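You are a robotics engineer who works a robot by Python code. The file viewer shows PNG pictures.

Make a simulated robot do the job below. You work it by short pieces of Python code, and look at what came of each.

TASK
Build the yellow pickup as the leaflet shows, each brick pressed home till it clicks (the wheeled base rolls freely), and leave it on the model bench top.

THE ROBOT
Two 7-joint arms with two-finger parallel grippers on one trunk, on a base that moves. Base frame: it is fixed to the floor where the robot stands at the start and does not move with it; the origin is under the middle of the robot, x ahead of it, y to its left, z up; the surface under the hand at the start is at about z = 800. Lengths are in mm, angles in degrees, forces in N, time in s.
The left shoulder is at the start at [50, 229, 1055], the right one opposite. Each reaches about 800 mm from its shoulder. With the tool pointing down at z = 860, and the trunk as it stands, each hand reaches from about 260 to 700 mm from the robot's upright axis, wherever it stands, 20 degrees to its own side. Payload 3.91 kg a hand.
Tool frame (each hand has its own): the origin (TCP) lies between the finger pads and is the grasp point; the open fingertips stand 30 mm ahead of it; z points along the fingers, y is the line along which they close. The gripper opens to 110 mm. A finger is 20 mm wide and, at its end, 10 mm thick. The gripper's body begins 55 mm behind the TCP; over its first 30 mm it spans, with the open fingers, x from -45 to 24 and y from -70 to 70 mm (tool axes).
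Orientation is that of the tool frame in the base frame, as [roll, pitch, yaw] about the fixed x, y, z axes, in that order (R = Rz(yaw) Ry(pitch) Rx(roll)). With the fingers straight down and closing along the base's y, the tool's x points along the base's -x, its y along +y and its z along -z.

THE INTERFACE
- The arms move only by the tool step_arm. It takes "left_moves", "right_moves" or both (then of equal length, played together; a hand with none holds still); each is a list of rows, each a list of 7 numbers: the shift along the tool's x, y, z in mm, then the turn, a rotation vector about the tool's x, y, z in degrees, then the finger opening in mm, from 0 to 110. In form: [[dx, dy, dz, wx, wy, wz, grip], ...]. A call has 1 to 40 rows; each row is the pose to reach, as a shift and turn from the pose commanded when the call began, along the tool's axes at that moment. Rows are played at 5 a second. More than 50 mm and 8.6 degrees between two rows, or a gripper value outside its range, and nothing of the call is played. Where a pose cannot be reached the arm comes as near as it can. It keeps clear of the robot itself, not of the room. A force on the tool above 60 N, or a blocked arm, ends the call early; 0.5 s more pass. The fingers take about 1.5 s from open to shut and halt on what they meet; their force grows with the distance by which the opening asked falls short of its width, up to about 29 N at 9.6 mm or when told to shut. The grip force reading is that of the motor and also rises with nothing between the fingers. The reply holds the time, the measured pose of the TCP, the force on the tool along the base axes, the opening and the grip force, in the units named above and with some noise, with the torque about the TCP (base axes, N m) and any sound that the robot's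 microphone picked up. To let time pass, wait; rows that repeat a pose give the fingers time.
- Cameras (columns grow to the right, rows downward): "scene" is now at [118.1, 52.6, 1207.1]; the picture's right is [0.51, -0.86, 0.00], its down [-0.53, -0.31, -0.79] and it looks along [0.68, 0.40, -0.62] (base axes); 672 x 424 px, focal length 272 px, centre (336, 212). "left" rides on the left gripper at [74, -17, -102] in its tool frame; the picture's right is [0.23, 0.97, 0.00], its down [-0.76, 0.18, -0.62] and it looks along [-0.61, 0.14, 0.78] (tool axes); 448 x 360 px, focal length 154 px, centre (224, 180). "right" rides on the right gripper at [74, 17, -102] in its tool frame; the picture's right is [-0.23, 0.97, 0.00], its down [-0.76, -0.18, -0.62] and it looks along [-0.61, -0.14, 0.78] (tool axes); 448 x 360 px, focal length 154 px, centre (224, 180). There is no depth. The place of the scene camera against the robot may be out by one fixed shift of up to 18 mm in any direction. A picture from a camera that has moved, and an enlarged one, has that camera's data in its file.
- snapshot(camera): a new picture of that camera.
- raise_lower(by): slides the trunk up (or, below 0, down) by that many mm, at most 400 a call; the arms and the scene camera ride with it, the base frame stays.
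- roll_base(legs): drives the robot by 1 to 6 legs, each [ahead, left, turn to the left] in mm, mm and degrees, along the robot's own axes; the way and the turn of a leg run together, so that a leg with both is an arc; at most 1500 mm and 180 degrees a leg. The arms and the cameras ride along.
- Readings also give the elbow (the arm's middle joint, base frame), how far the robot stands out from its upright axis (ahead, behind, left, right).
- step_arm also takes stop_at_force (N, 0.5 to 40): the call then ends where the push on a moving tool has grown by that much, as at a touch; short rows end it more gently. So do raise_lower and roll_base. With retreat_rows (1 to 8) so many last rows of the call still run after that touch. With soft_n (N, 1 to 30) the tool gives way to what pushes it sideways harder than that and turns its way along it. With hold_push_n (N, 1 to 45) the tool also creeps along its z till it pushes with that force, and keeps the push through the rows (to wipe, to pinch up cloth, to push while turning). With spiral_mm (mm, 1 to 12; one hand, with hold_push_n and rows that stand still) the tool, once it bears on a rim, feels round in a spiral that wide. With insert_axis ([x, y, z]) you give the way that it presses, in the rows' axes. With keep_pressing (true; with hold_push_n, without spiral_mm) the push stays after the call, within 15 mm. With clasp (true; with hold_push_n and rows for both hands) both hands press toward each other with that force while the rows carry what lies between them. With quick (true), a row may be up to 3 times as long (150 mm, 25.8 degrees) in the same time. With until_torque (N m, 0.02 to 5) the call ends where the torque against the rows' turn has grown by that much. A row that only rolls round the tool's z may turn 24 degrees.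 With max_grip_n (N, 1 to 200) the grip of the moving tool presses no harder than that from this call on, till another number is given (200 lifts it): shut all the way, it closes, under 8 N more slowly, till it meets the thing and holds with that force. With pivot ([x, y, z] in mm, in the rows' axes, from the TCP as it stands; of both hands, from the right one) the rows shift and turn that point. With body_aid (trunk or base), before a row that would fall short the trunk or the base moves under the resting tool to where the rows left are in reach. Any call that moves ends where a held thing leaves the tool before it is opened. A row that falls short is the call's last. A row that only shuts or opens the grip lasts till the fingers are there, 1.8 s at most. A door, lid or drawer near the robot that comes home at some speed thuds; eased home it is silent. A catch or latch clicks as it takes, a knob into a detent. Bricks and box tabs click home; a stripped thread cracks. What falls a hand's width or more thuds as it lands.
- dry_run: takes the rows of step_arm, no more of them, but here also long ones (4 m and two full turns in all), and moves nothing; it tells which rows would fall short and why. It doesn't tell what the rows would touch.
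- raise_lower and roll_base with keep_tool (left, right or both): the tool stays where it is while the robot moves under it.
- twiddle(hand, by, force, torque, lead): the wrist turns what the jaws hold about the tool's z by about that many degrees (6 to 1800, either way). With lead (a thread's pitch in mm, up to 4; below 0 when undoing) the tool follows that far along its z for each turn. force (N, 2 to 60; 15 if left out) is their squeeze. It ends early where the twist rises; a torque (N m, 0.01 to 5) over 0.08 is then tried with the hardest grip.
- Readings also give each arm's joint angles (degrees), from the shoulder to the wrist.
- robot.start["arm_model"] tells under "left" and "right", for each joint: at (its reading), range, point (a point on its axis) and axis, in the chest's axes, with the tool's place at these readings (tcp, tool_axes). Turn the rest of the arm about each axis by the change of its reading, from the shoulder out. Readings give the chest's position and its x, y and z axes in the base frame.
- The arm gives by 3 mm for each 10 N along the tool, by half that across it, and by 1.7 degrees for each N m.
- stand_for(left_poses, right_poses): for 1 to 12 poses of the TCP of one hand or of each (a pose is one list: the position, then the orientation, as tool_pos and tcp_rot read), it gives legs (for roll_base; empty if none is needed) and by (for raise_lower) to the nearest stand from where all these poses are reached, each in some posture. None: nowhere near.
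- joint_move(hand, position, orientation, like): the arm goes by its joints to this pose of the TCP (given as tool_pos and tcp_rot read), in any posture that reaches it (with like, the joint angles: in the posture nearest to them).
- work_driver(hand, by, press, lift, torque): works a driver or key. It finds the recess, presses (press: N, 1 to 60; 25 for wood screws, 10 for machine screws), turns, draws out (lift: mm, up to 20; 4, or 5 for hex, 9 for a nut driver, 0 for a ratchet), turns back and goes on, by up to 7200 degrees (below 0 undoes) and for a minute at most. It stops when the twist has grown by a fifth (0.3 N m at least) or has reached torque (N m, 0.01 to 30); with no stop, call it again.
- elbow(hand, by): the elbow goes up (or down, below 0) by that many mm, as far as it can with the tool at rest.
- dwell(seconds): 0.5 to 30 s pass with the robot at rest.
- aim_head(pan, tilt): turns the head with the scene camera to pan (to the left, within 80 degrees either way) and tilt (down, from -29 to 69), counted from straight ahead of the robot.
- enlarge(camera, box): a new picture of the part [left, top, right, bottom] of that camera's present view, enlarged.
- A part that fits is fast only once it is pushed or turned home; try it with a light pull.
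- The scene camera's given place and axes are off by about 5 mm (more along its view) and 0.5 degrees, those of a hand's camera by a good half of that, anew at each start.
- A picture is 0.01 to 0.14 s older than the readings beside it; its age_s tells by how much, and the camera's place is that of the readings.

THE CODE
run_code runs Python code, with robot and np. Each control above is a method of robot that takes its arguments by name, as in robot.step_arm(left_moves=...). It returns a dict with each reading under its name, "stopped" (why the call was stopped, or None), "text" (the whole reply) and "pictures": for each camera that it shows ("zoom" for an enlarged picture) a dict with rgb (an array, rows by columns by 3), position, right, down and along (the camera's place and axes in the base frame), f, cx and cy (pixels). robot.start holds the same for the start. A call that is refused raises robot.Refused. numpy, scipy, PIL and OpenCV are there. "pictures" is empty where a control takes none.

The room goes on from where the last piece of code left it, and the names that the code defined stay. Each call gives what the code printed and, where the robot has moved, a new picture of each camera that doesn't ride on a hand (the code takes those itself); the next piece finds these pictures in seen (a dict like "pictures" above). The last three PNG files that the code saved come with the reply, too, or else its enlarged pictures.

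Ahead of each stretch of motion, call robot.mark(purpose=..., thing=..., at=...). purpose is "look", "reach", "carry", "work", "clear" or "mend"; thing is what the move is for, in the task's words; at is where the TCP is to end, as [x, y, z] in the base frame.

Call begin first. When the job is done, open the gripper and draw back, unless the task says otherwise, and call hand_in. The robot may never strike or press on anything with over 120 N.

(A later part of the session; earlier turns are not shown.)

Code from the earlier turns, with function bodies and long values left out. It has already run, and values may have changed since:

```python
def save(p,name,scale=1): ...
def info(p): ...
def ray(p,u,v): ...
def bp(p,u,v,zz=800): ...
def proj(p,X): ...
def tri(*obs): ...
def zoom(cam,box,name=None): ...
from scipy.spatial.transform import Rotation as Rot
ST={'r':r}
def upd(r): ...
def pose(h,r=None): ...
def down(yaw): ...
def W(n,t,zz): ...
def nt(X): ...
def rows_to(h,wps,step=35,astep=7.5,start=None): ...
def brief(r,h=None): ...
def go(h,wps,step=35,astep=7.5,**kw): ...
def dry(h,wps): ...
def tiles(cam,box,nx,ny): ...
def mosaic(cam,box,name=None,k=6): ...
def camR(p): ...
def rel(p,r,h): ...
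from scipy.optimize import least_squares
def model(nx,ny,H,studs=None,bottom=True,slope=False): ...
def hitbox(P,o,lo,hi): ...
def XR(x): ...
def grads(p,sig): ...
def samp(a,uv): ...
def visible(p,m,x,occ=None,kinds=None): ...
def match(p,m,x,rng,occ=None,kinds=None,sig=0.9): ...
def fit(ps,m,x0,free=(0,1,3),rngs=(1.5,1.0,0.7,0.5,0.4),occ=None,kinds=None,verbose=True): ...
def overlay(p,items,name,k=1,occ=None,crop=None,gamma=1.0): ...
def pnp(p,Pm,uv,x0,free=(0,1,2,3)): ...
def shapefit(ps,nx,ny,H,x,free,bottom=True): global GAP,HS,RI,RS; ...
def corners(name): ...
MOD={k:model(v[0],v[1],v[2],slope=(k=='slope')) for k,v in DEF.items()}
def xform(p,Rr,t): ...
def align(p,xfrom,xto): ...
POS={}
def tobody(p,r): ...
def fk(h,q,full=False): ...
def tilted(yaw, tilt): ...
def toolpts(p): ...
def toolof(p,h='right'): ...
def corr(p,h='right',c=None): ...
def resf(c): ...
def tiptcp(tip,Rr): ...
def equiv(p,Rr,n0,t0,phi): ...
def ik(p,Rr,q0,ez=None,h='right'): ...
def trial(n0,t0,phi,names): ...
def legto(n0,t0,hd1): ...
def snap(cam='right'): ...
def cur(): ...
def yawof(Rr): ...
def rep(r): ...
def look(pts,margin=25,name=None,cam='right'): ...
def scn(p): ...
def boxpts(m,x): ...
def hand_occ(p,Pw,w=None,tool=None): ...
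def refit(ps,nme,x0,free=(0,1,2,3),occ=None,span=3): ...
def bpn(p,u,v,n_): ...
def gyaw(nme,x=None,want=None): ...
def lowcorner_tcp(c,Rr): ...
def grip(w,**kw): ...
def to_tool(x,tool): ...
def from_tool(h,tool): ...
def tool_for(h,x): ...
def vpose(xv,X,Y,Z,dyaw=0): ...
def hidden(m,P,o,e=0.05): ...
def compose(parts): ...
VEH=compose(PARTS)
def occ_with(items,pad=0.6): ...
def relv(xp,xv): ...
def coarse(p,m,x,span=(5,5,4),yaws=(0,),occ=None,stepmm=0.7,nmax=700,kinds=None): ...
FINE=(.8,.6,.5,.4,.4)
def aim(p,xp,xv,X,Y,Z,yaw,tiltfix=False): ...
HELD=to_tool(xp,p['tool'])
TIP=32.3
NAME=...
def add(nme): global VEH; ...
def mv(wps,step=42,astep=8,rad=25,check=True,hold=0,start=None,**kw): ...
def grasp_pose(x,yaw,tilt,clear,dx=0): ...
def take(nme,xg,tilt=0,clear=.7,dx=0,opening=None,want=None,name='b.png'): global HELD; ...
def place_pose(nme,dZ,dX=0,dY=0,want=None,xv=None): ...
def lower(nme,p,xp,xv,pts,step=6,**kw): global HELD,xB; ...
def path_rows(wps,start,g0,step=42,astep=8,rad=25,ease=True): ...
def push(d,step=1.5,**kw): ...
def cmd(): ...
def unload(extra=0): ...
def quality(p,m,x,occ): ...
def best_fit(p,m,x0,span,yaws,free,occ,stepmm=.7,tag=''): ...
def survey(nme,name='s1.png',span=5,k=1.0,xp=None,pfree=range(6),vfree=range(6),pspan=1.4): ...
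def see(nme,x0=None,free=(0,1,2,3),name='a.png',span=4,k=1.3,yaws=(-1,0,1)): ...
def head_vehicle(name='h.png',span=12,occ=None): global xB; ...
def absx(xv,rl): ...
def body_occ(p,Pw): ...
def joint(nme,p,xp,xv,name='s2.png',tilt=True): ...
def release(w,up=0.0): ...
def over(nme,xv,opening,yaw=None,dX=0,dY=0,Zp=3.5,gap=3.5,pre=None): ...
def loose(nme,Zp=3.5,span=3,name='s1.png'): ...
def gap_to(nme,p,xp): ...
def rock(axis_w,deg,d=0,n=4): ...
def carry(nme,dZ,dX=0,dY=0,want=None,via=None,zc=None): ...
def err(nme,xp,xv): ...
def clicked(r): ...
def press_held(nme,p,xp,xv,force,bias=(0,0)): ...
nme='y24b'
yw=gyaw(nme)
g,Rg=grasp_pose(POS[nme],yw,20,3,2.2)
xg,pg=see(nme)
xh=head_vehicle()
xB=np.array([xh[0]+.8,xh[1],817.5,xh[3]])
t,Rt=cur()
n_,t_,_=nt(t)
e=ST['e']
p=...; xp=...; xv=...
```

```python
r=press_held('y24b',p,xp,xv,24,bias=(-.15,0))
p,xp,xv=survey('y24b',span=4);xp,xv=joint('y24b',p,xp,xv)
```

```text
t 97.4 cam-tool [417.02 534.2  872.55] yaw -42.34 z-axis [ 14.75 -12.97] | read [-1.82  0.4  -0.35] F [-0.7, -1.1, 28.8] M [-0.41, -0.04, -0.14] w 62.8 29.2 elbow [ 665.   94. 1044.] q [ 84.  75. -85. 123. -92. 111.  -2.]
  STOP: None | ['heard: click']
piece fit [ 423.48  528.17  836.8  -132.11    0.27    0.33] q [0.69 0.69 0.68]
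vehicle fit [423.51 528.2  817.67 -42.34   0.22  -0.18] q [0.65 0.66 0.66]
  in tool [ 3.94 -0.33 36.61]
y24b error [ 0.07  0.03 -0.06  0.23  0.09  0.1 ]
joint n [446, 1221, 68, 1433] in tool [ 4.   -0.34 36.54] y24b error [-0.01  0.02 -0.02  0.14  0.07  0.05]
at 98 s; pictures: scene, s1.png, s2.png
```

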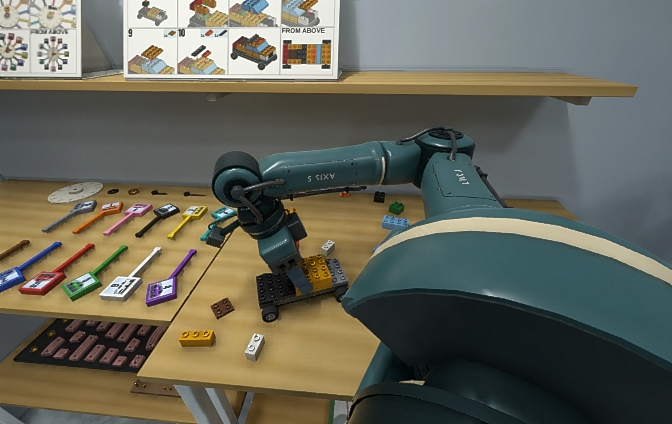

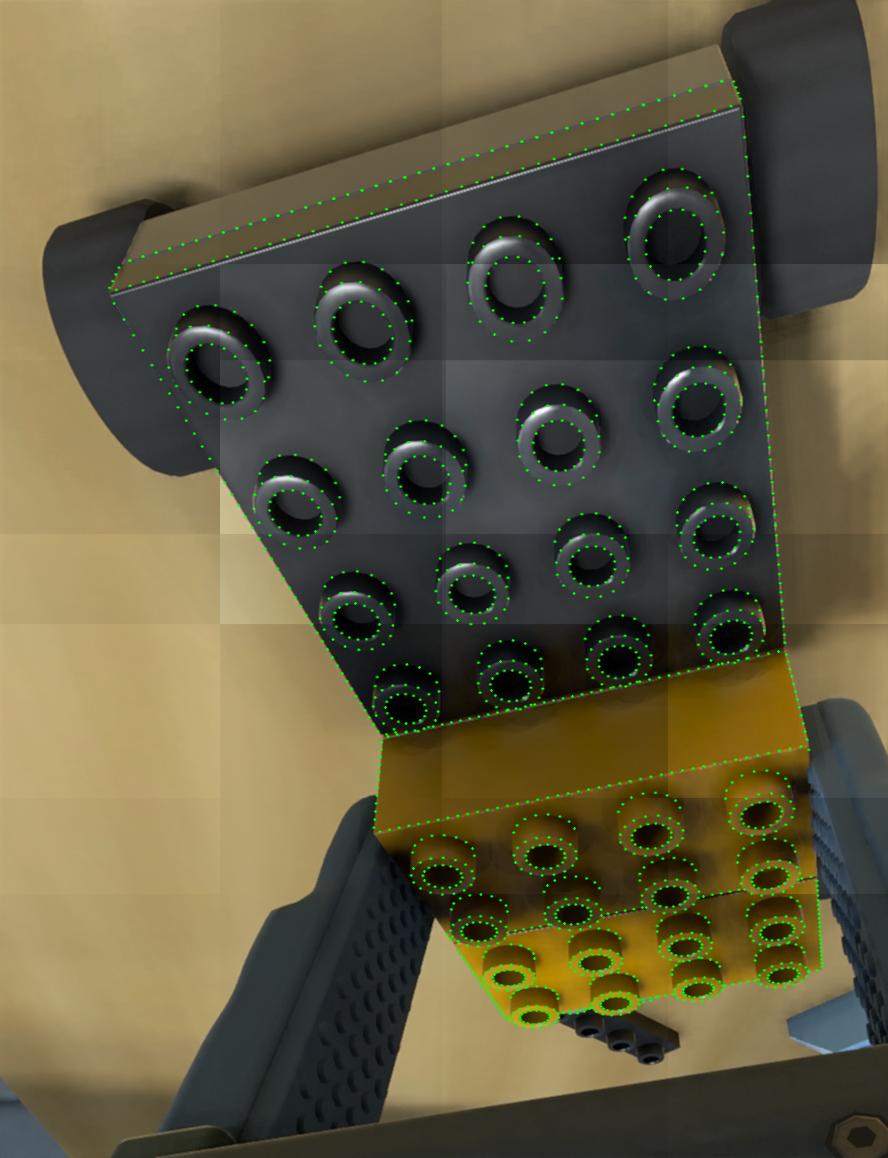

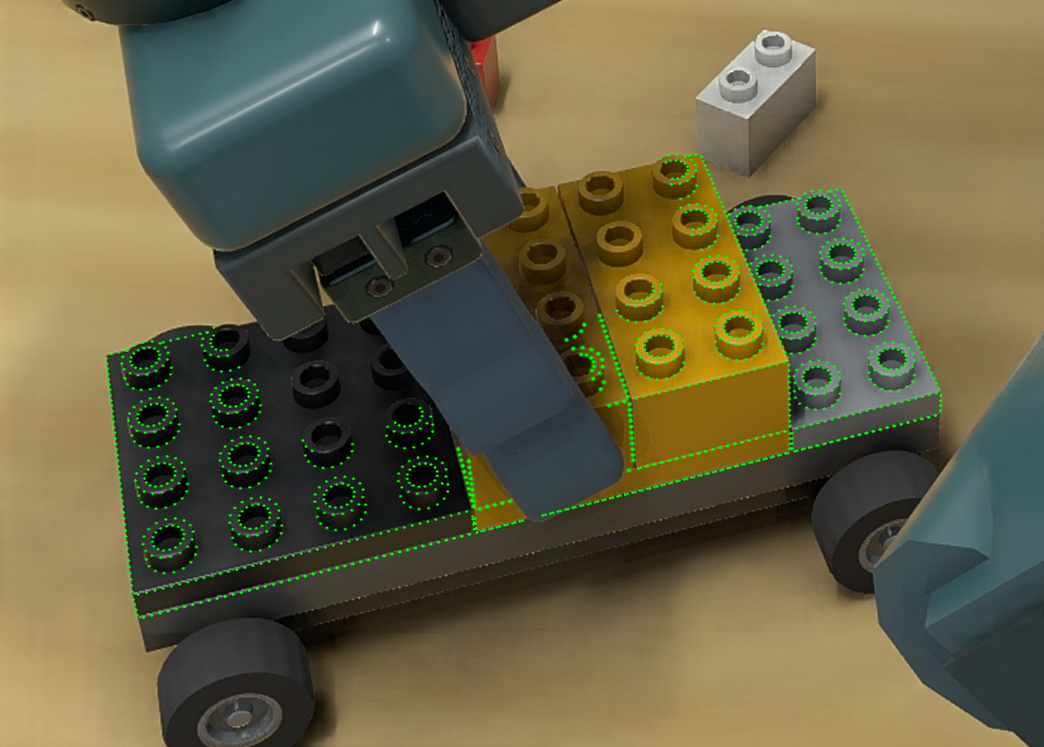

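```python
add('y24b');xB=xv[:4].copy()
robot.mark(purpose='clear',thing=NAME['y24b'],at=(cur()[0]+[0,0,28]).tolist())
release(76)
nme='wb';yw=gyaw(nme);g,Rg=grasp_pose(POS[nme],yw,0,7)
robot.mark(purpose='reach',thing=NAME[nme],at=g.tolist())
t,Rt=cur()
mv([(t+[0,0,30],Rt,76),(np.array([*(t+(g-t)*.75)[:2],899]),tilted(yw-10,5),40),(g+[0,0,27],Rg,32)],rad=14,step=35,hold=1)
xg,pg=see(nme)
```

```text
t 99.2 cam-tool [417.82 534.08 873.21] yaw -42.17 z-axis [ 14.12 -13.25] | read [-0.42 -0.48 -1.31] F [-0.3, 0.1, -1.2] M [-0.04, 0.01, -0.02] w 75.8 0.1 elbow [ 664.   96. 1049.] q [ 84.  75. -84. 123. -92. 111.  -2.]
t 101.8 cam-tool [548.82 546.84 862.88] yaw -2.08 z-axis [0.05 0.23] | read [-1.12  1.16 -1.18] F [0.2, -0.9, -0.1] M [0.01, 0.01, 0.02] w 32.2 0.1 elbow [ 633.   -8. 1054.] q [ 82.  95. -83. 107. -90.  90. -77.]
wb fit [548.32 547.18 796.95  -1.85] q [0.72 0.71 0.71]
at 102 s; pictures: scene, a.png
```

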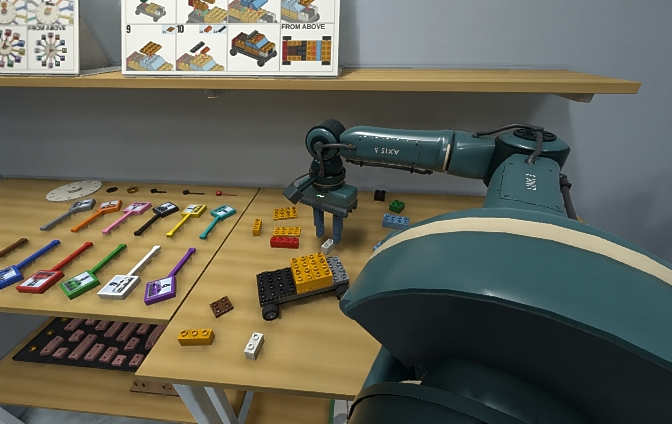

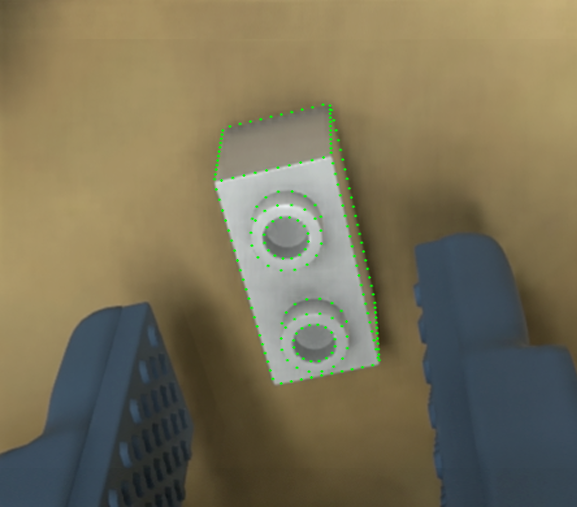

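```python
def squared(x,tool):
    """piece pose with its side flat on the pads and its pitch as it lay on the bench"""
    t,Rt=tool;yt=Rt.apply([0,1,0]);zp=np.array([0,0,1.])-yt*yt[2];zp/=np.linalg.norm(zp);xt=np.cross(yt,zp)
    R0_=Rot.from_matrix(np.array([xt,yt,zp]).T);y0=np.degrees(np.arctan2(xt[1],xt[0]));k=np.round((x[3]-y0)/90)
    return from_tool((np.zeros(3),R0_*Rot.from_euler('z',90*k,degrees=True)),(np.array(x[:3]),Rot.identity()))
def take(nme,xg,tilt=0,clear=.7,dx=0,opening=None,want=None,name='b.png',tolz=None):
    global HELD
    yw=gyaw(nme,xg,want);g,Rg=grasp_pose(xg,yw,tilt,clear,dx)
    mv([(g,Rg,opening or ST['rightg'])],step=14,hold=1)
    x2,pg=see(nme,xg,span=2.8,name=name,yaws=(0,))
    h=to_tool(x2,pg['tool']);t,Rt=pg['tool'];low=min((t+Rt.apply([s,0,TIP]))[2] for s in (-10,10))-x2[2]
    print('before grip: piece in tool',h[0],'tips above underside %.2f'%low)
    want_h=to_tool(xg,(g,Rg))[0]
    if np.linalg.norm(h[0]-want_h)>2.2: raise RuntimeError('piece not where planned')
    if tolz and abs(low-clear)>tolz:
        g,Rg=grasp_pose(x2,yw,tilt,clear,dx);mv([(g,Rg,ST['rightg'])],step=2,hold=1)
        x2,pg=see(nme,x2,span=2.1,name=name,yaws=(0,));t,Rt=pg['tool'];print('tips above underside %.2f'%(min((t+Rt.apply([s,0,TIP]))[2] for s in (-10,10))-x2[2]))
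    r=grip(0)
    tool=cur();x3=squared(x2,tool)
    x3,pg=see(nme,x3,free=(0,1,2),span=1.4,name=name,yaws=(0,))
    x6=fit(pg,MOD[nme],x3,range(6),rngs=(.6,.5,.4),occ=hand_occ)
    HELD=to_tool(x3,pg['tool']);print('held',HELD[0])
    return x3
def joint(nme,p,xp,xv,name='s2.png',prior=1.0):
    m=MOD[nme];rl=relv(xp,xv);rl0=rl.copy()
    sq=look(np.vstack([boxpts(m,xp),boxpts(VEH,xv)]),60,None,'scene');sq['handtool']=p['tool'];sq['w']=p['w'];ST['sq']=sq
    def ocv(xpp):
        f=occ_with([(m,xpp)]);return lambda pp,P:f(pp,P)|body_occ(pp,P)
    def ocp(xvv):
        t,Rr=XR(xvv);return lambda pp,P:body_occ(pp,P)|hidden(VEH,Rr.inv().apply(P-t),Rr.inv().apply(np.array(pp['position'])-t),.3)
    xs=np.r_[xv[:4],0,0];xs=coarse(sq,VEH,xs,(5,5,2),(-.4,0,.4),occ=ocv(xp));xs=fit(sq,VEH,xs,range(6),rngs=FINE,occ=ocv(absx(xs,rl)),verbose=False)
    y=np.r_[rl,xv,xs]
    for rng in (1.0,.8,.6,.4,.4):
        rl,xv_,xs_=y[:6],y[6:12],y[12:];a,b=absx(xv_,rl),absx(xs_,rl)
        Ms=[match(p,m,a,rng,ocp(xv_)),match(p,VEH,xv_,min(rng,.6),ocv(a)),match(sq,m,b,rng,ocp(xs_)),match(sq,VEH,xs_,min(rng,.6),ocv(b))]
        def res(y):
            out=[np.repeat((y[3:6]-rl0[3:6])*prior*.08,20)];tl,Rl=XR(y[:6])
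            for k,(pp,mm) in enumerate(((p,m),(p,VEH),(sq,m),(sq,VEH))):
                i,uv,n,w,sc=Ms[k]
                if len(i)==0: continue
                P=mm['P'][i]
                if k%2==0: P=Rl.apply(P)+tl+[0,0,12.8]
                t,Rr=XR(y[6:12] if k<2 else y[12:]);out.append(((proj(pp,Rr.apply(P)+t)-uv)*n).sum(1)*np.sqrt(w)/sc)
            return np.concatenate(out)
        o=least_squares(res,y,loss='cauchy',f_scale=rng*.4);y=o.x
    rl,xv,xs=y[:6],y[6:12],y[12:];b=absx(xs,rl);ST['xs']=xs
    a=overlay(sq,[(m,b)],None,1,occ=ocp(xs),gamma=.8);q=dict(sq);q['rgb']=a;overlay(q,[(VEH,xs)],name,1.5,occ=ocv(b))
    xp=absx(xv,rl);print('joint n',[len(M[0]) for M in Ms],'in tool',to_tool(xp,p['tool'])[0],end=' ');err(nme,xp,xv)
    return xp,xv
def survey(nme,name='s1.png',span=5,k=1.0,xp=None,pfree=range(6),vfree=range(6),pspan=1.4):
    tool=cur();xp=from_tool(HELD,tool) if xp is None else xp
    p=look(np.vstack([boxpts(MOD[nme],xp),boxpts(VEH,xB)]),50);p['w']=ST['r']['right_grip_width']
    oc=occ_with([(MOD[nme],xp)],1.5)
    xv=best_fit(p,VEH,[*xB[:4],0,0],(span,span,min(4,span+1)),(-.5,0,.5),vfree,oc,tag='vehicle')
    t,Rr=XR(xv);ocp=lambda pp,P:hand_occ(pp,P)|hidden(VEH,Rr.inv().apply(P-t),Rr.inv().apply(np.array(pp['position'])-t),.5)
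    xp=best_fit(p,MOD[nme],xp,(pspan,)*3,(0,),pfree,ocp,.35 if pspan<2 else .6,'piece')
    oc=occ_with([(MOD[nme],xp)]);xv=fit(p,VEH,xv,vfree,rngs=(.5,.4),occ=oc,verbose=False)
    a=overlay(p,[(MOD[nme],xp)],None,1,occ=ocp,gamma=.8)
    q={k_:v for k_,v in p.items()};q['rgb']=a;overlay(q,[(VEH,xv)],name,k,occ=oc)
    print('  in tool',to_tool(xp,p['tool'])[0]);err(nme,xp,xv)
    return p,xp,xv
def best_fit(p,m,x0,span,yaws,free,occ,stepmm=.7,tag=''):
    x0=np.array(x0,float);xc=coarse(p,m,x0,span,yaws,occ=occ,stepmm=stepmm)
    d=xc[:3]-np.array(p['position']);d/=abs(d[2]);c=[]
    for s in (0,-1.2,1.2):
        x=xc.copy();x[:3]+=d*s;x=fit(p,m,x,[i for i in free if i<4],rngs=(.8,.6),occ=occ,verbose=False);x=fit(p,m,x,free,rngs=(.6,.5,.4,.4),occ=occ,verbose=False)
        c.append((quality(p,m,x,occ),x))
    q,x=max(c,key=lambda a:a[0]);print(tag,'fit',x,'q',np.round([a[0] for a in c],2));ST['q']=q;return x
xB=np.array([424.5,527.5,817.5,-42.3])
x3=take('wb',xg,clear=7,opening=28)
carry('wb',27,3.5)
p,xp,xv=survey('wb',pfree=(0,1,2))
```

```text
t 102.9 cam-tool [548.28 546.63 838.15] yaw -1.67 z-axis [0.17 0.22] | read [-1.58  1.47 -1.75] F [0.1, -0.2, 0.0] M [0.03, -0.01, 0.0] w 29.2 0.0 elbow [ 632.   -3. 1052.] q [ 80.  95. -85. 107. -91.  85. -78.]
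wb fit [548.7  547.08 798.38  -2.01] q [0.67 0.67 0.67]
before grip: piece in tool [-0.29  0.3  39.78] tips above underside 7.44
t 103.7 cam-tool [548.68 546.21 838.15] yaw -1.69 z-axis [0.17 0.22] | read [-1.58  1.49 -1.75] F [-0.7, 0.0, -0.3] M [0.02, -0.01, 0.0] w 14.4 28.9 elbow [ 632.   -3. 1052.] q [ 80.  95. -85. 107. -91.  85. -78.]
wb fit [548.67 545.88 798.44  -1.69   0.22  -0.  ] q [0.62 0.62 0.62]
fit [549.03 545.82 798.44  -1.32  -0.05  -0.9 ] n 132 med 0.027
held [ 0.11 -0.49 39.71]
t 106.2 cam-tool [489.75 500.34 902.33] yaw -42.61 z-axis [ 0.28 -0.2 ] | read [-1.65  1.36  0.57] F [-0.7, -0.6, -0.5] M [-0.02, 0.03, 0.0] w 14.4 28.5 elbow [ 618.  -34. 1056.] q [ 86. 101. -77. 124. -85.  97. -26.]
vehicle fit [423.61 527.57 816.04 -42.74   0.4   -0.06] q [0.64 0.63 0.64]
piece fit [489.47 500.06 862.93 -42.61   0.04  -0.17] q [0.61 0.61 0.62]
  in tool [ 0.25 -0.43 39.4 ]
wb error [ 3.08  0.82 27.46  0.14 -0.36 -0.12]
at 106 s; pictures: scene, b.png, s1.png
```

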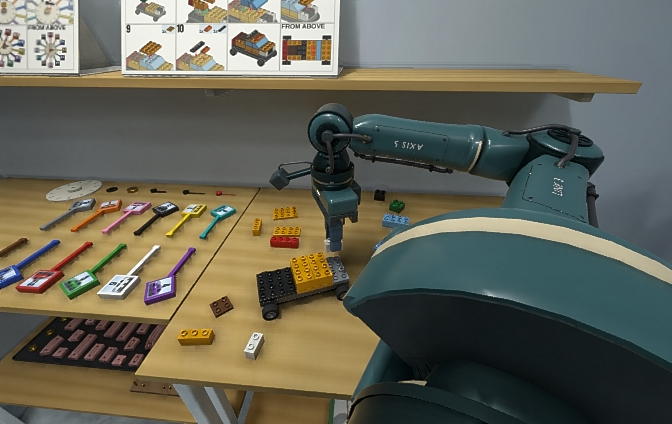

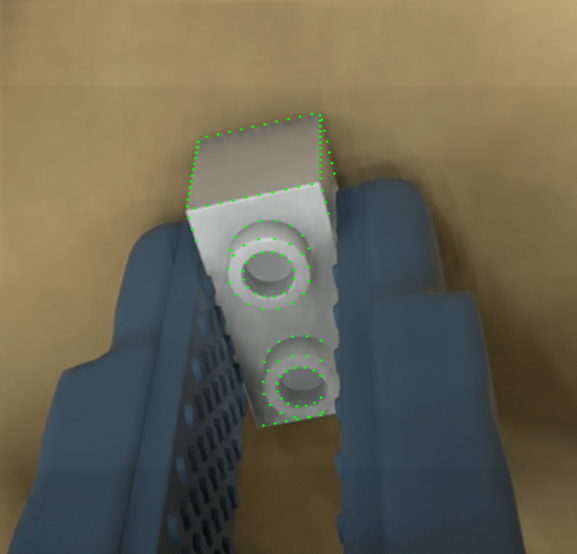

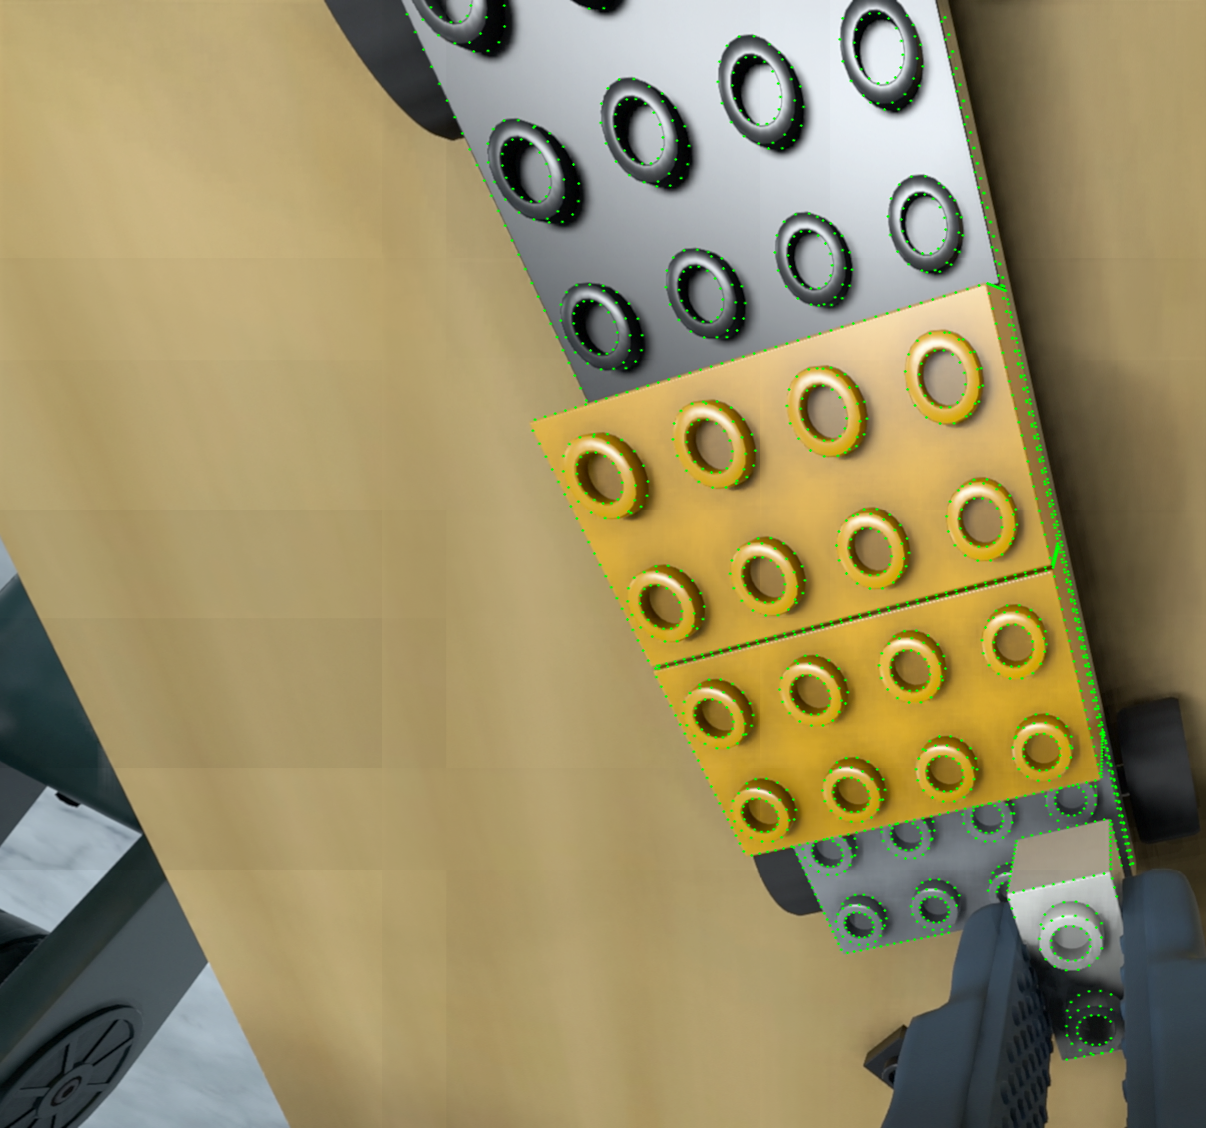

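```python
lower('wb',p,xp,xv,[(1.6,0,17),(.5,0,5.6)],hold=1,step=7)
p,xp,xv=survey('wb',span=2.8,pfree=(0,1,2));xp,xv=joint('wb',p,xp,xv)
e=ST['e']
if abs(e[0])<1.5 and abs(e[1])<1.2 and e[2]>4.4:
    r=press_held('wb',p,xp,xv,9,bias=(.1,0))
    p,xp,xv=survey('wb',span=4,pfree=(0,1,2));xp,xv=joint('wb',p,xp,xv)
```

```text
t 107.5 cam-tool [487.85 501.3  881.79] yaw -42.66 z-axis [ 0.2  -0.31] | read [-1.65  0.8  -1.19] F [-0.3, 0.7, -0.5] M [-0.02, 0.03, -0.01] w 14.4 29.0 elbow [ 617.  -34. 1054.] q [ 83. 101. -80. 124. -87.  92. -26.]
vehicle fit [423.66 526.45 816.96 -42.46   0.26  -0.11] q [0.64 0.64 0.64]
piece fit [487.39 501.05 842.61 -42.66  -0.1   -0.19] q [0.67 0.67 0.68]
  in tool [ 0.41 -0.43 39.18]
wb error [ 0.21  0.39  6.21 -0.2  -0.37 -0.08]
joint n [115, 1622, 54, 2357] in tool [ 0.32 -0.39 39.23] wb error [ 0.31  0.42  6.15  0.2  -0.43 -0.22]
t 108.6 cam-tool [488.7  501.82 874.59] yaw -42.67 z-axis [ 0.28 -0.07] | read [-4.4   1.28  0.81] F [-0.3, 0.3, 10.2] M [-0.01, 0.03, -0.04] w 14.4 29.0 elbow [ 617.  -34. 1054.] q [ 82. 101. -80. 124. -88.  91. -25.]
  STOP: None | ['heard: click']
vehicle fit [425.06 527.04 815.8  -42.31   0.27  -0.12] q [0.64 0.64 0.64]
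piece fit [488.33 501.84 835.65 -42.26   0.07  -0.24] q [0.67 0.66 0.68]
  in tool [ 0.46 -0.33 38.95]
wb error [-0.21  0.04  0.38  0.05 -0.2  -0.11]
joint n [110, 1561, 44, 2337] in tool [ 0.18 -0.36 39.27] wb error [ 0.08  0.01  0.07  0.11 -0.17 -0.31]
at 109 s; pictures: scene, s1.png, s2.png
```

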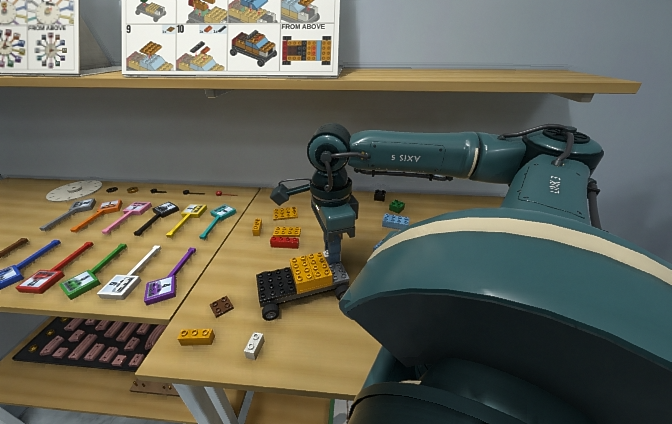

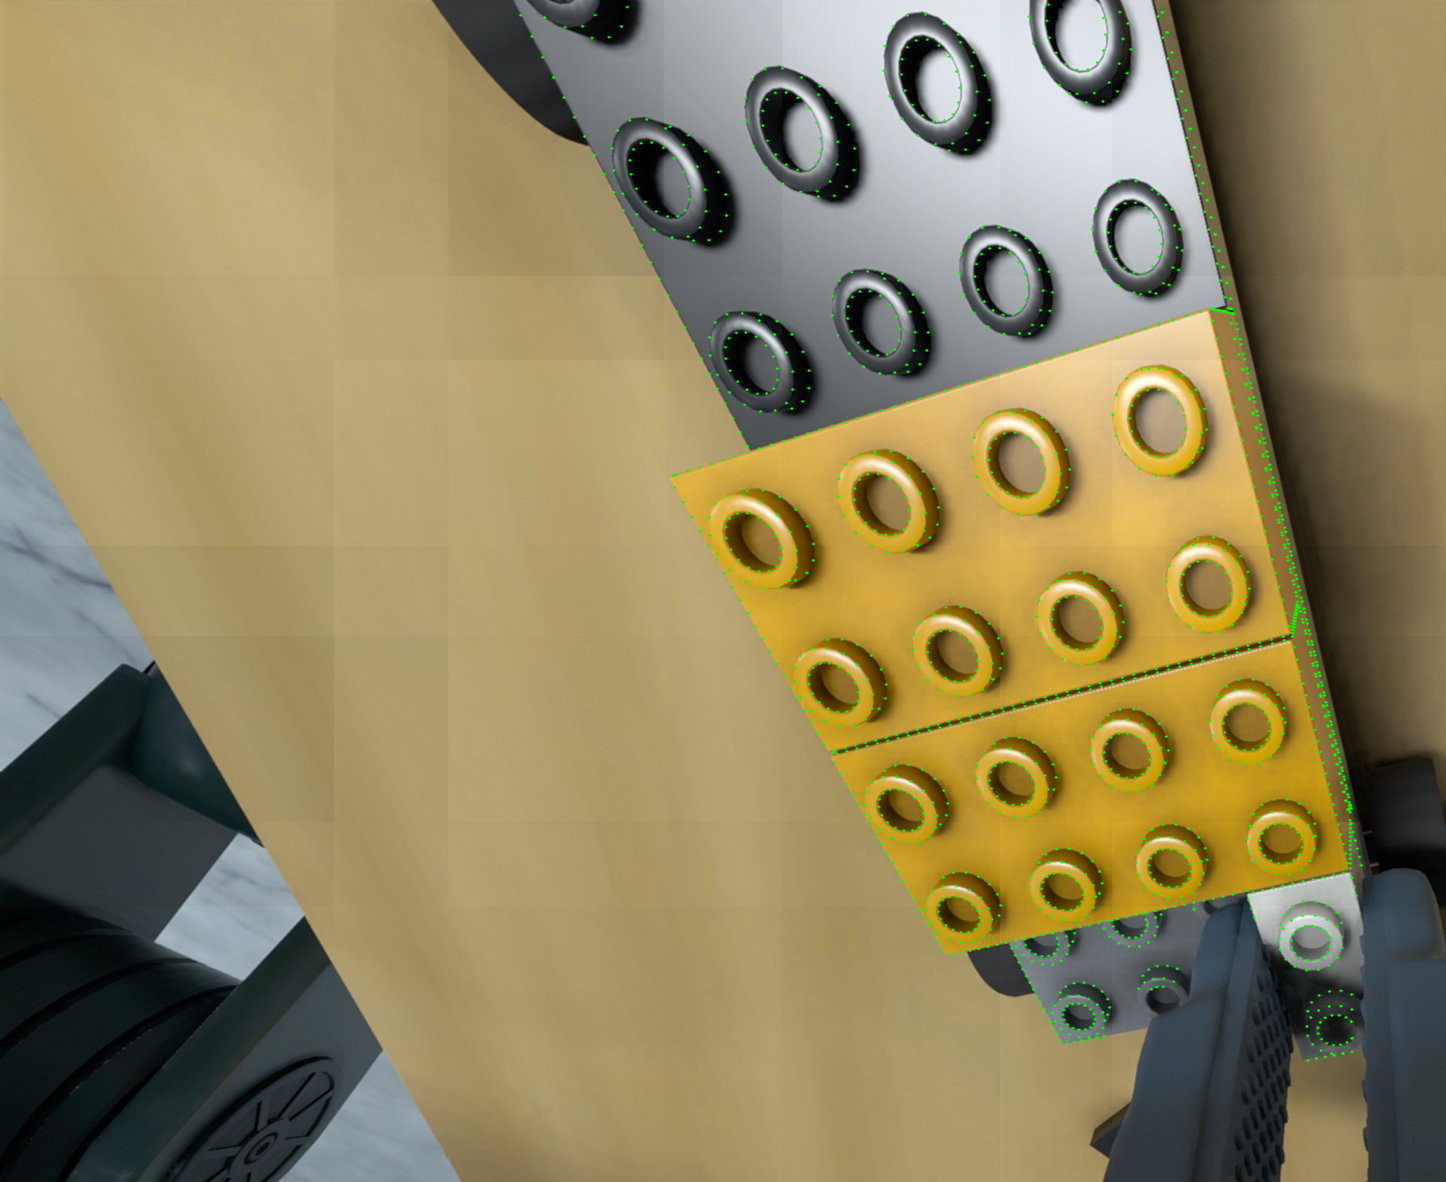

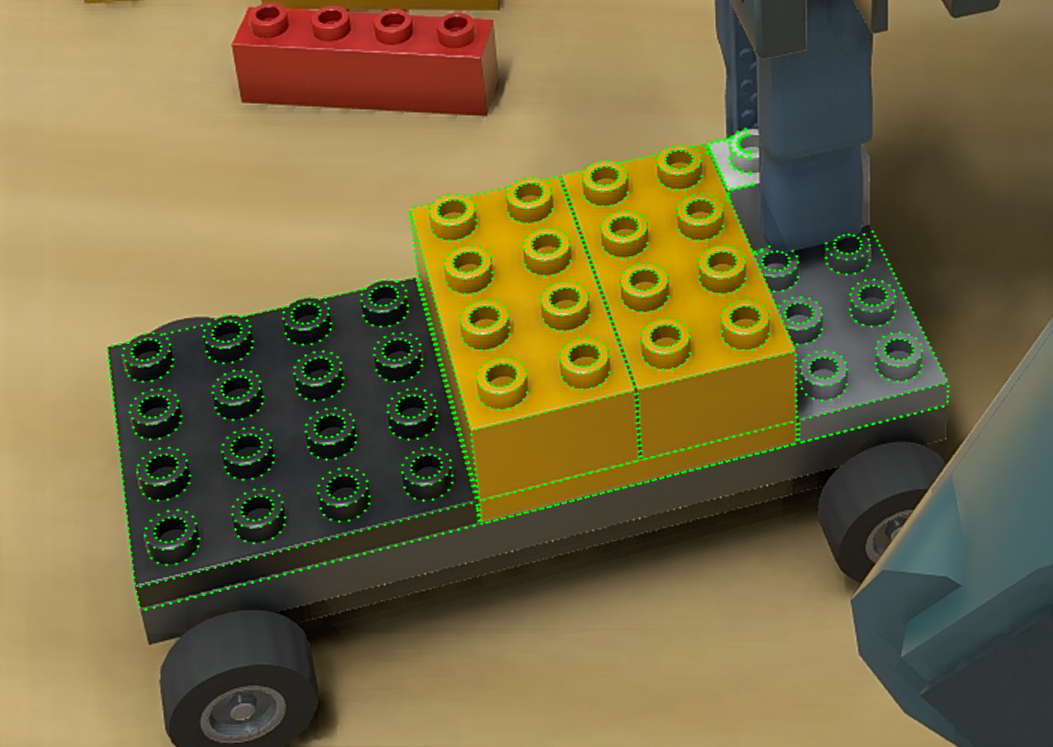

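```python
add('wb');xB=xv[:4].copy()
robot.mark(purpose='clear',thing=NAME['wb'],at=(cur()[0]+[0,0,28]).tolist())
release(26)
nme='wa';yw=gyaw(nme);g,Rg=grasp_pose(POS[nme],yw,0,7)
robot.mark(purpose='reach',thing=NAME[nme],at=g.tolist())
t,Rt=cur()
mv([(t+[0,0,30],Rt,26),(np.array([*(t+(g-t)*.7)[:2],902]),down(yw-12),32),(g+[0,0,27],Rg,32)],rad=14,step=35,hold=1)
xg,pg=see(nme)
```

```text
t 109.4 cam-tool [486.52 501.92 875.91] yaw -42.62 z-axis [ 0.33 -0.15] | read [-2.12  0.68 -1.01] F [-0.6, 0.2, 0.4] M [0.02, 0.0, 0.02] w 25.5 0.0 elbow [ 615.  -36. 1059.] q [ 82. 101. -80. 124. -88.  91. -25.]
t 112.4 cam-tool [293.62 525.55 864.04] yaw 16.21 z-axis [-0.33 -0.44] | read [-2.22  0.65 -0.04] F [-0.8, -0.3, -0.1] M [-0.01, -0.01, -0.02] w 31.4 0.1 elbow [ 670.  128. 1043.] q [ 84.  69. -83. 136. -90.  92. -40.]
wa fit [293.95 526.38 798.05  16.59] q [0.59 0.6  0.59]
at 112 s; pictures: scene, a.png
```

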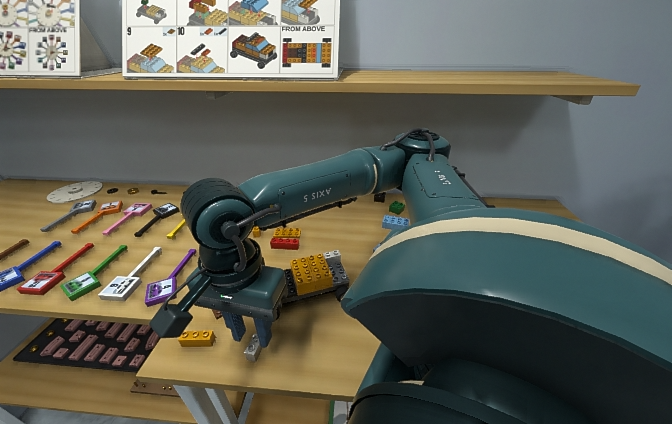

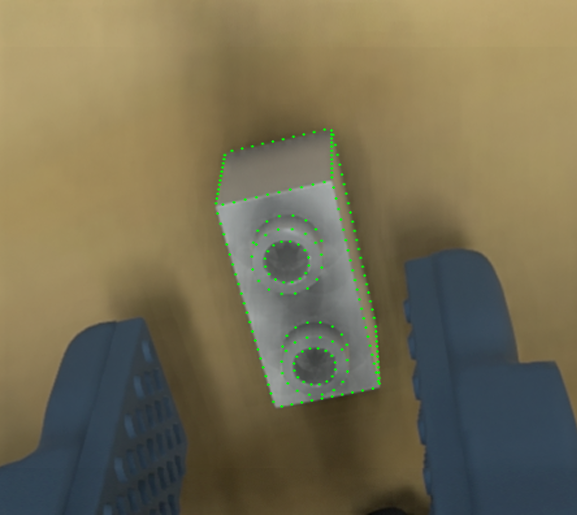

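```python
x3=take('wa',xg,clear=7,opening=28)
xB=np.array([424.5,527.0,817.0,-42.4])
carry('wa',28,3.5,zc=910)
p,xp,xv=survey('wa',pfree=(0,1,2))
e=ST['e']
if abs(e[0]-3.5)<4 and abs(e[1])<4 and ST['q']>.45:
    lower('wa',p,xp,xv,[(1.6,0,17),(.5,0,5.6)],hold=1,step=7)
    p,xp,xv=survey('wa',span=2.8,pfree=(0,1,2));xp,xv=joint('wa',p,xp,xv)
    e=ST['e']
    if abs(e[0])<1.5 and abs(e[1])<1.2 and e[2]>4.4:
        r=press_held('wa',p,xp,xv,9,bias=(.1,0))
        p,xp,xv=survey('wa',span=4,pfree=(0,1,2));xp,xv=joint('wa',p,xp,xv)
```

```text
t 113.7 cam-tool [293.27 526.83 837.31] yaw 16.59 z-axis [-0.17  0.39] | read [-1.87  0.77 -0.31] F [-0.5, 0.5, -0.2] M [0.0, 0.0, -0.01] w 28.6 0.1 elbow [ 665.  129. 1035.] q [ 83.  69. -89. 136. -95.  88. -41.]
wa fit [292.88 527.06 797.47  16.48] q [0.57 0.57 0.57]
before grip: piece in tool [ 0.28  0.04 39.84] tips above underside 7.53
t 114.5 cam-tool [293.36 526.74 837.31] yaw 16.60 z-axis [-0.17  0.39] | read [-1.96  0.76 -0.41] F [0.6, 0.0, -0.2] M [-0.01, 0.0, 0.03] w 14.4 28.8 elbow [ 665.  129. 1035.] q [ 83.  69. -89. 136. -95.  88. -41.]
wa fit [293.37 526.58 797.29  16.6    0.42   0.  ] q [0.46 0.46 0.46]
fit [293.53 526.63 797.52  16.71   0.34  -0.86] n 125 med 0.051
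held [-0.   -0.45 40.01]
t 117.4 cam-tool [457.66 464.44 906.67] yaw -42.26 z-axis [0.29 0.05] | read [-1.46  2.76 -1.77] F [0.6, -0.3, 0.0] M [-0.01, 0.04, 0.01] w 14.4 29.2 elbow [ 604.  -56. 1054.] q [ 90. 105. -80. 134. -83.  98. -20.]
vehicle fit [423.9  526.14 817.98 -42.41   0.29  -0.1 ] q [0.68 0.67 0.67]
piece fit [457.36 464.45 867.28 -42.26   0.23  -0.24] q [0.61 0.61 0.62]
  in tool [ 0.35 -0.35 39.39]
wa error [ 2.4   1.26 30.1   0.14 -0.06 -0.14]
t 118.9 cam-tool [456.57 465.47 879.23] yaw -42.10 z-axis [ 0.42 -0.  ] | read [-2.57 -0.47  0.67] F [0.0, 0.7, -0.7] M [0.01, -0.03, -0.01] w 14.4 29.2 elbow [ 603.  -61. 1054.] q [ 87. 106. -83. 135. -87.  93. -20.]
vehicle fit [424.37 528.01 815.74 -42.17   0.34  -0.21] q [0.68 0.68 0.68]
piece fit [456.28 465.55 839.98 -42.09   0.28  -0.37] q [0.7  0.68 0.7 ]
  in tool [ 0.48 -0.32 39.25]
wa error [ 1.67 -0.73  4.93  0.07 -0.05 -0.16]
joint n [110, 1373, 66, 2210] in tool [ 0.15 -0.31 39.49] wa error [ 2.   -0.71  4.69  0.39  0.02 -0.59]
at 119 s; pictures: scene, b.png, s1.png, s2.png
```

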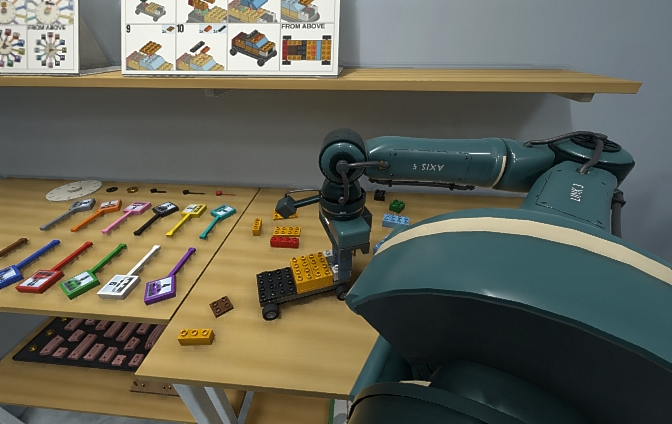

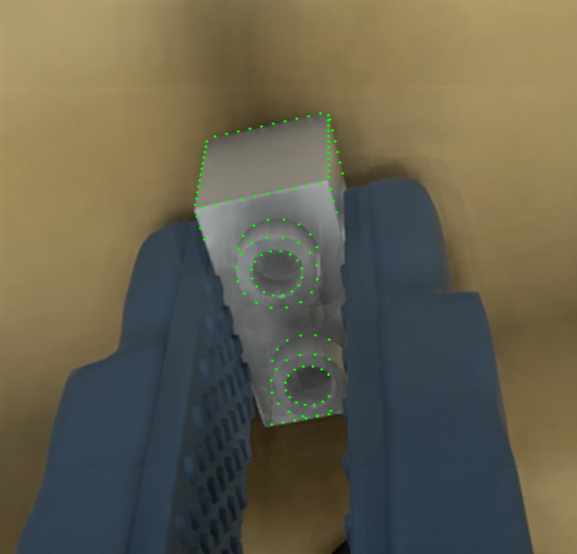

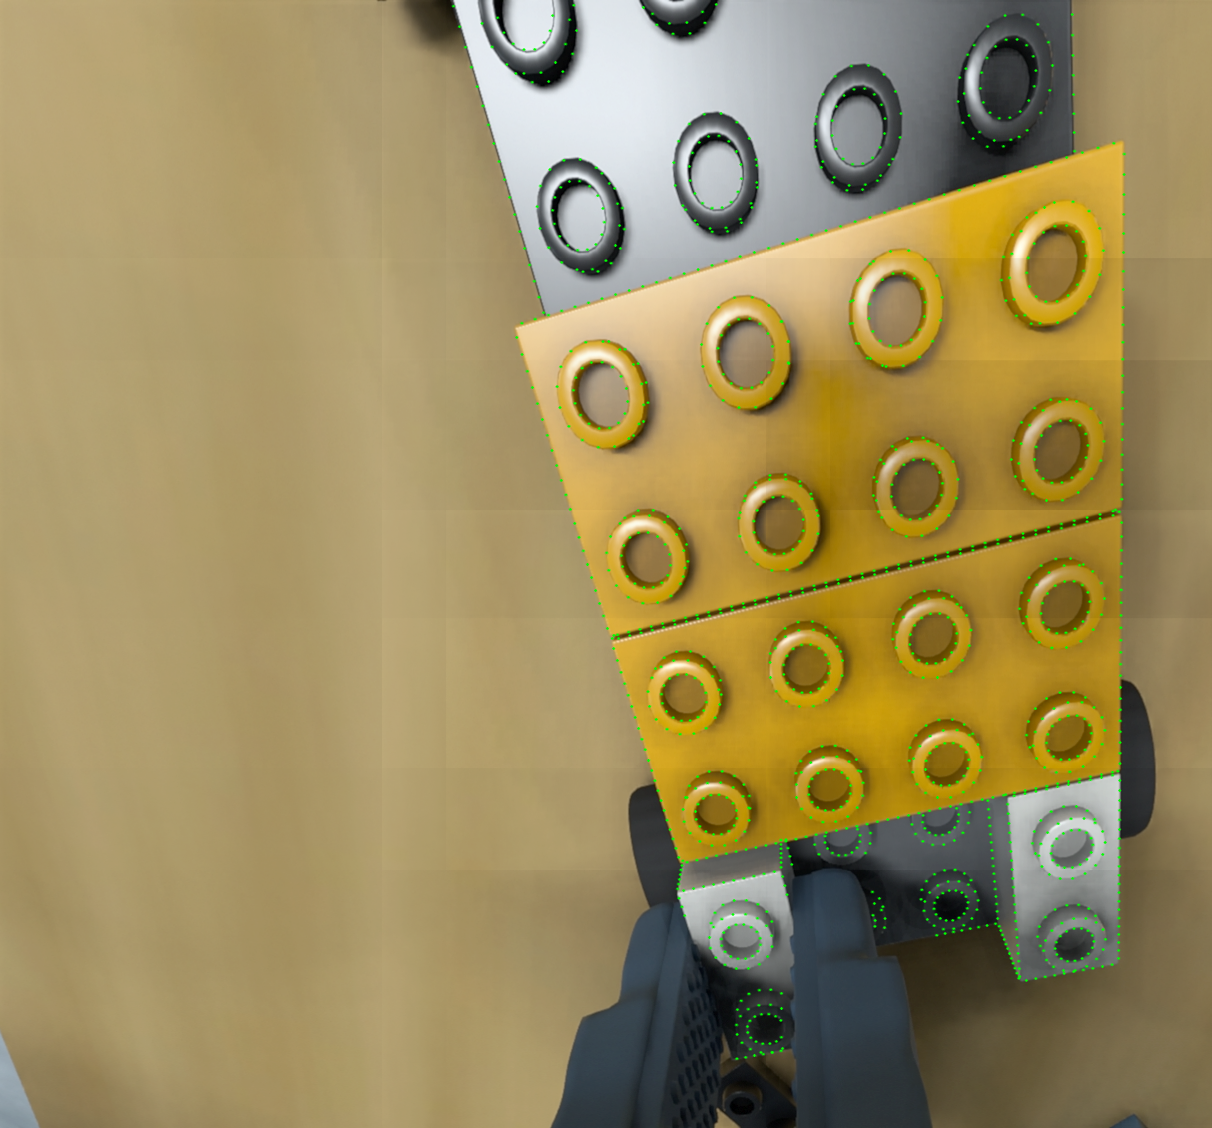

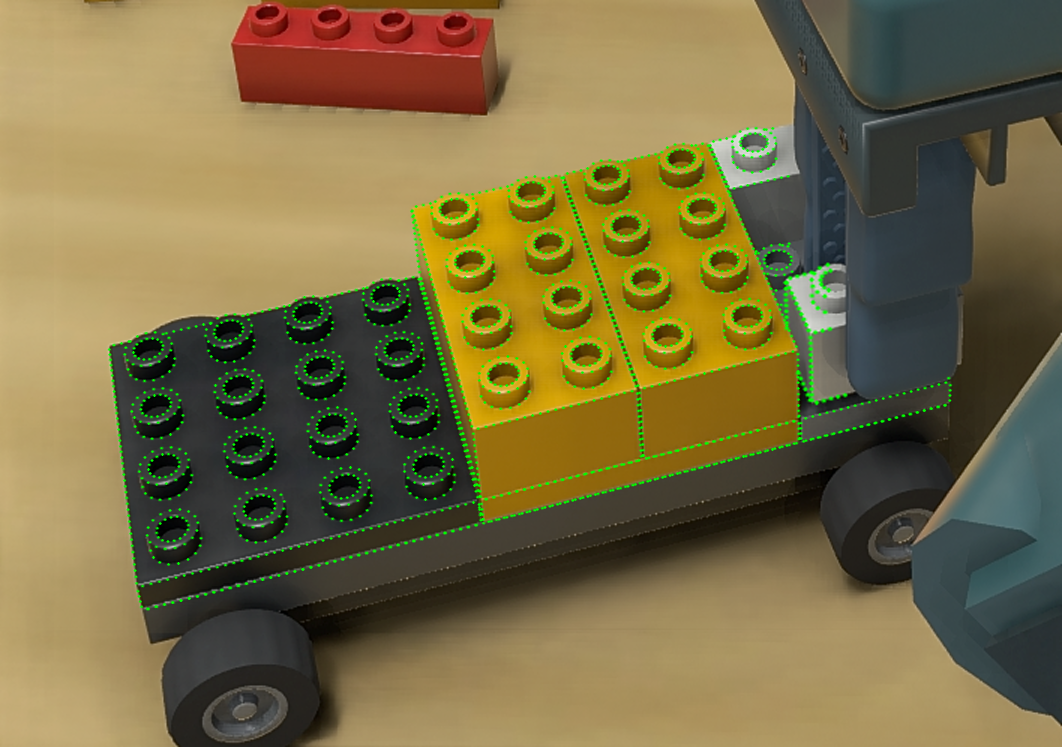

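```python
lower('wa',p,xp,xv,[(.2,0,5.1)],hold=1,step=1.5)
p,xp,xv=survey('wa',span=2.1,pfree=(0,1,2));xp,xv=joint('wa',p,xp,xv)
e=ST['e']
if abs(e[0])<1.0 and abs(e[1])<1.0 and e[2]>4.0:
    r=press_held('wa',p,xp,xv,9,bias=(.1,0))
    p,xp,xv=survey('wa',span=4,pfree=(0,1,2));xp,xv=joint('wa',p,xp,xv)
```

```text
t 119.6 cam-tool [455.12 466.88 881.75] yaw -42.78 z-axis [0.43 0.07] | read [-1.42 -0.58 -2.25] F [-1.0, -1.4, -0.4] M [0.0, 0.01, -0.04] w 14.4 29.2 elbow [ 601.  -57. 1055.] q [ 87. 106. -83. 135. -87.  93. -20.]
vehicle fit [423.95 528.2  818.22 -42.34   0.36  -0.18] q [0.67 0.68 0.67]
piece fit [455.06 466.91 842.45 -42.46   0.42  -0.76] q [0.71 0.71 0.72]
  in tool [ 0.25 -0.26 39.29]
wa error [ 0.35 -0.21  5.   -0.12  0.04 -0.59]
joint n [103, 1385, 69, 2185] in tool [ 0.14 -0.31 39.4 ] wa error [ 0.47 -0.26  4.89 -0.1  -0.05 -0.73]
t 120.7 cam-tool [454.48 466.59 875.86] yaw -42.67 z-axis [0.16 0.25] | read [-1.78  0.91 -2.06] F [-1.2, -1.2, 11.2] M [-0.02, 0.14, -0.03] w 14.4 29.3 elbow [ 601.  -57. 1055.] q [ 87. 106. -84. 135. -87.  92. -20.]
  STOP: None | ['heard: click']
vehicle fit [423.17 527.5  817.03 -42.37   0.25  -0.1 ] q [0.67 0.67 0.68]
piece fit [454.31 466.54 836.32 -42.32   0.28  -0.59] q [0.62 0.63 0.63]
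  in tool [ 0.06 -0.35 39.54]
wa error [ 0.12  0.03  0.08  0.05  0.02 -0.49]
joint n [96, 1355, 60, 2118] in tool [ 0.11 -0.29 39.52] wa error [ 0.07  0.09  0.12 -0.01  0.21 -0.35]
at 121 s; pictures: scene, s1.png, s2.png
```

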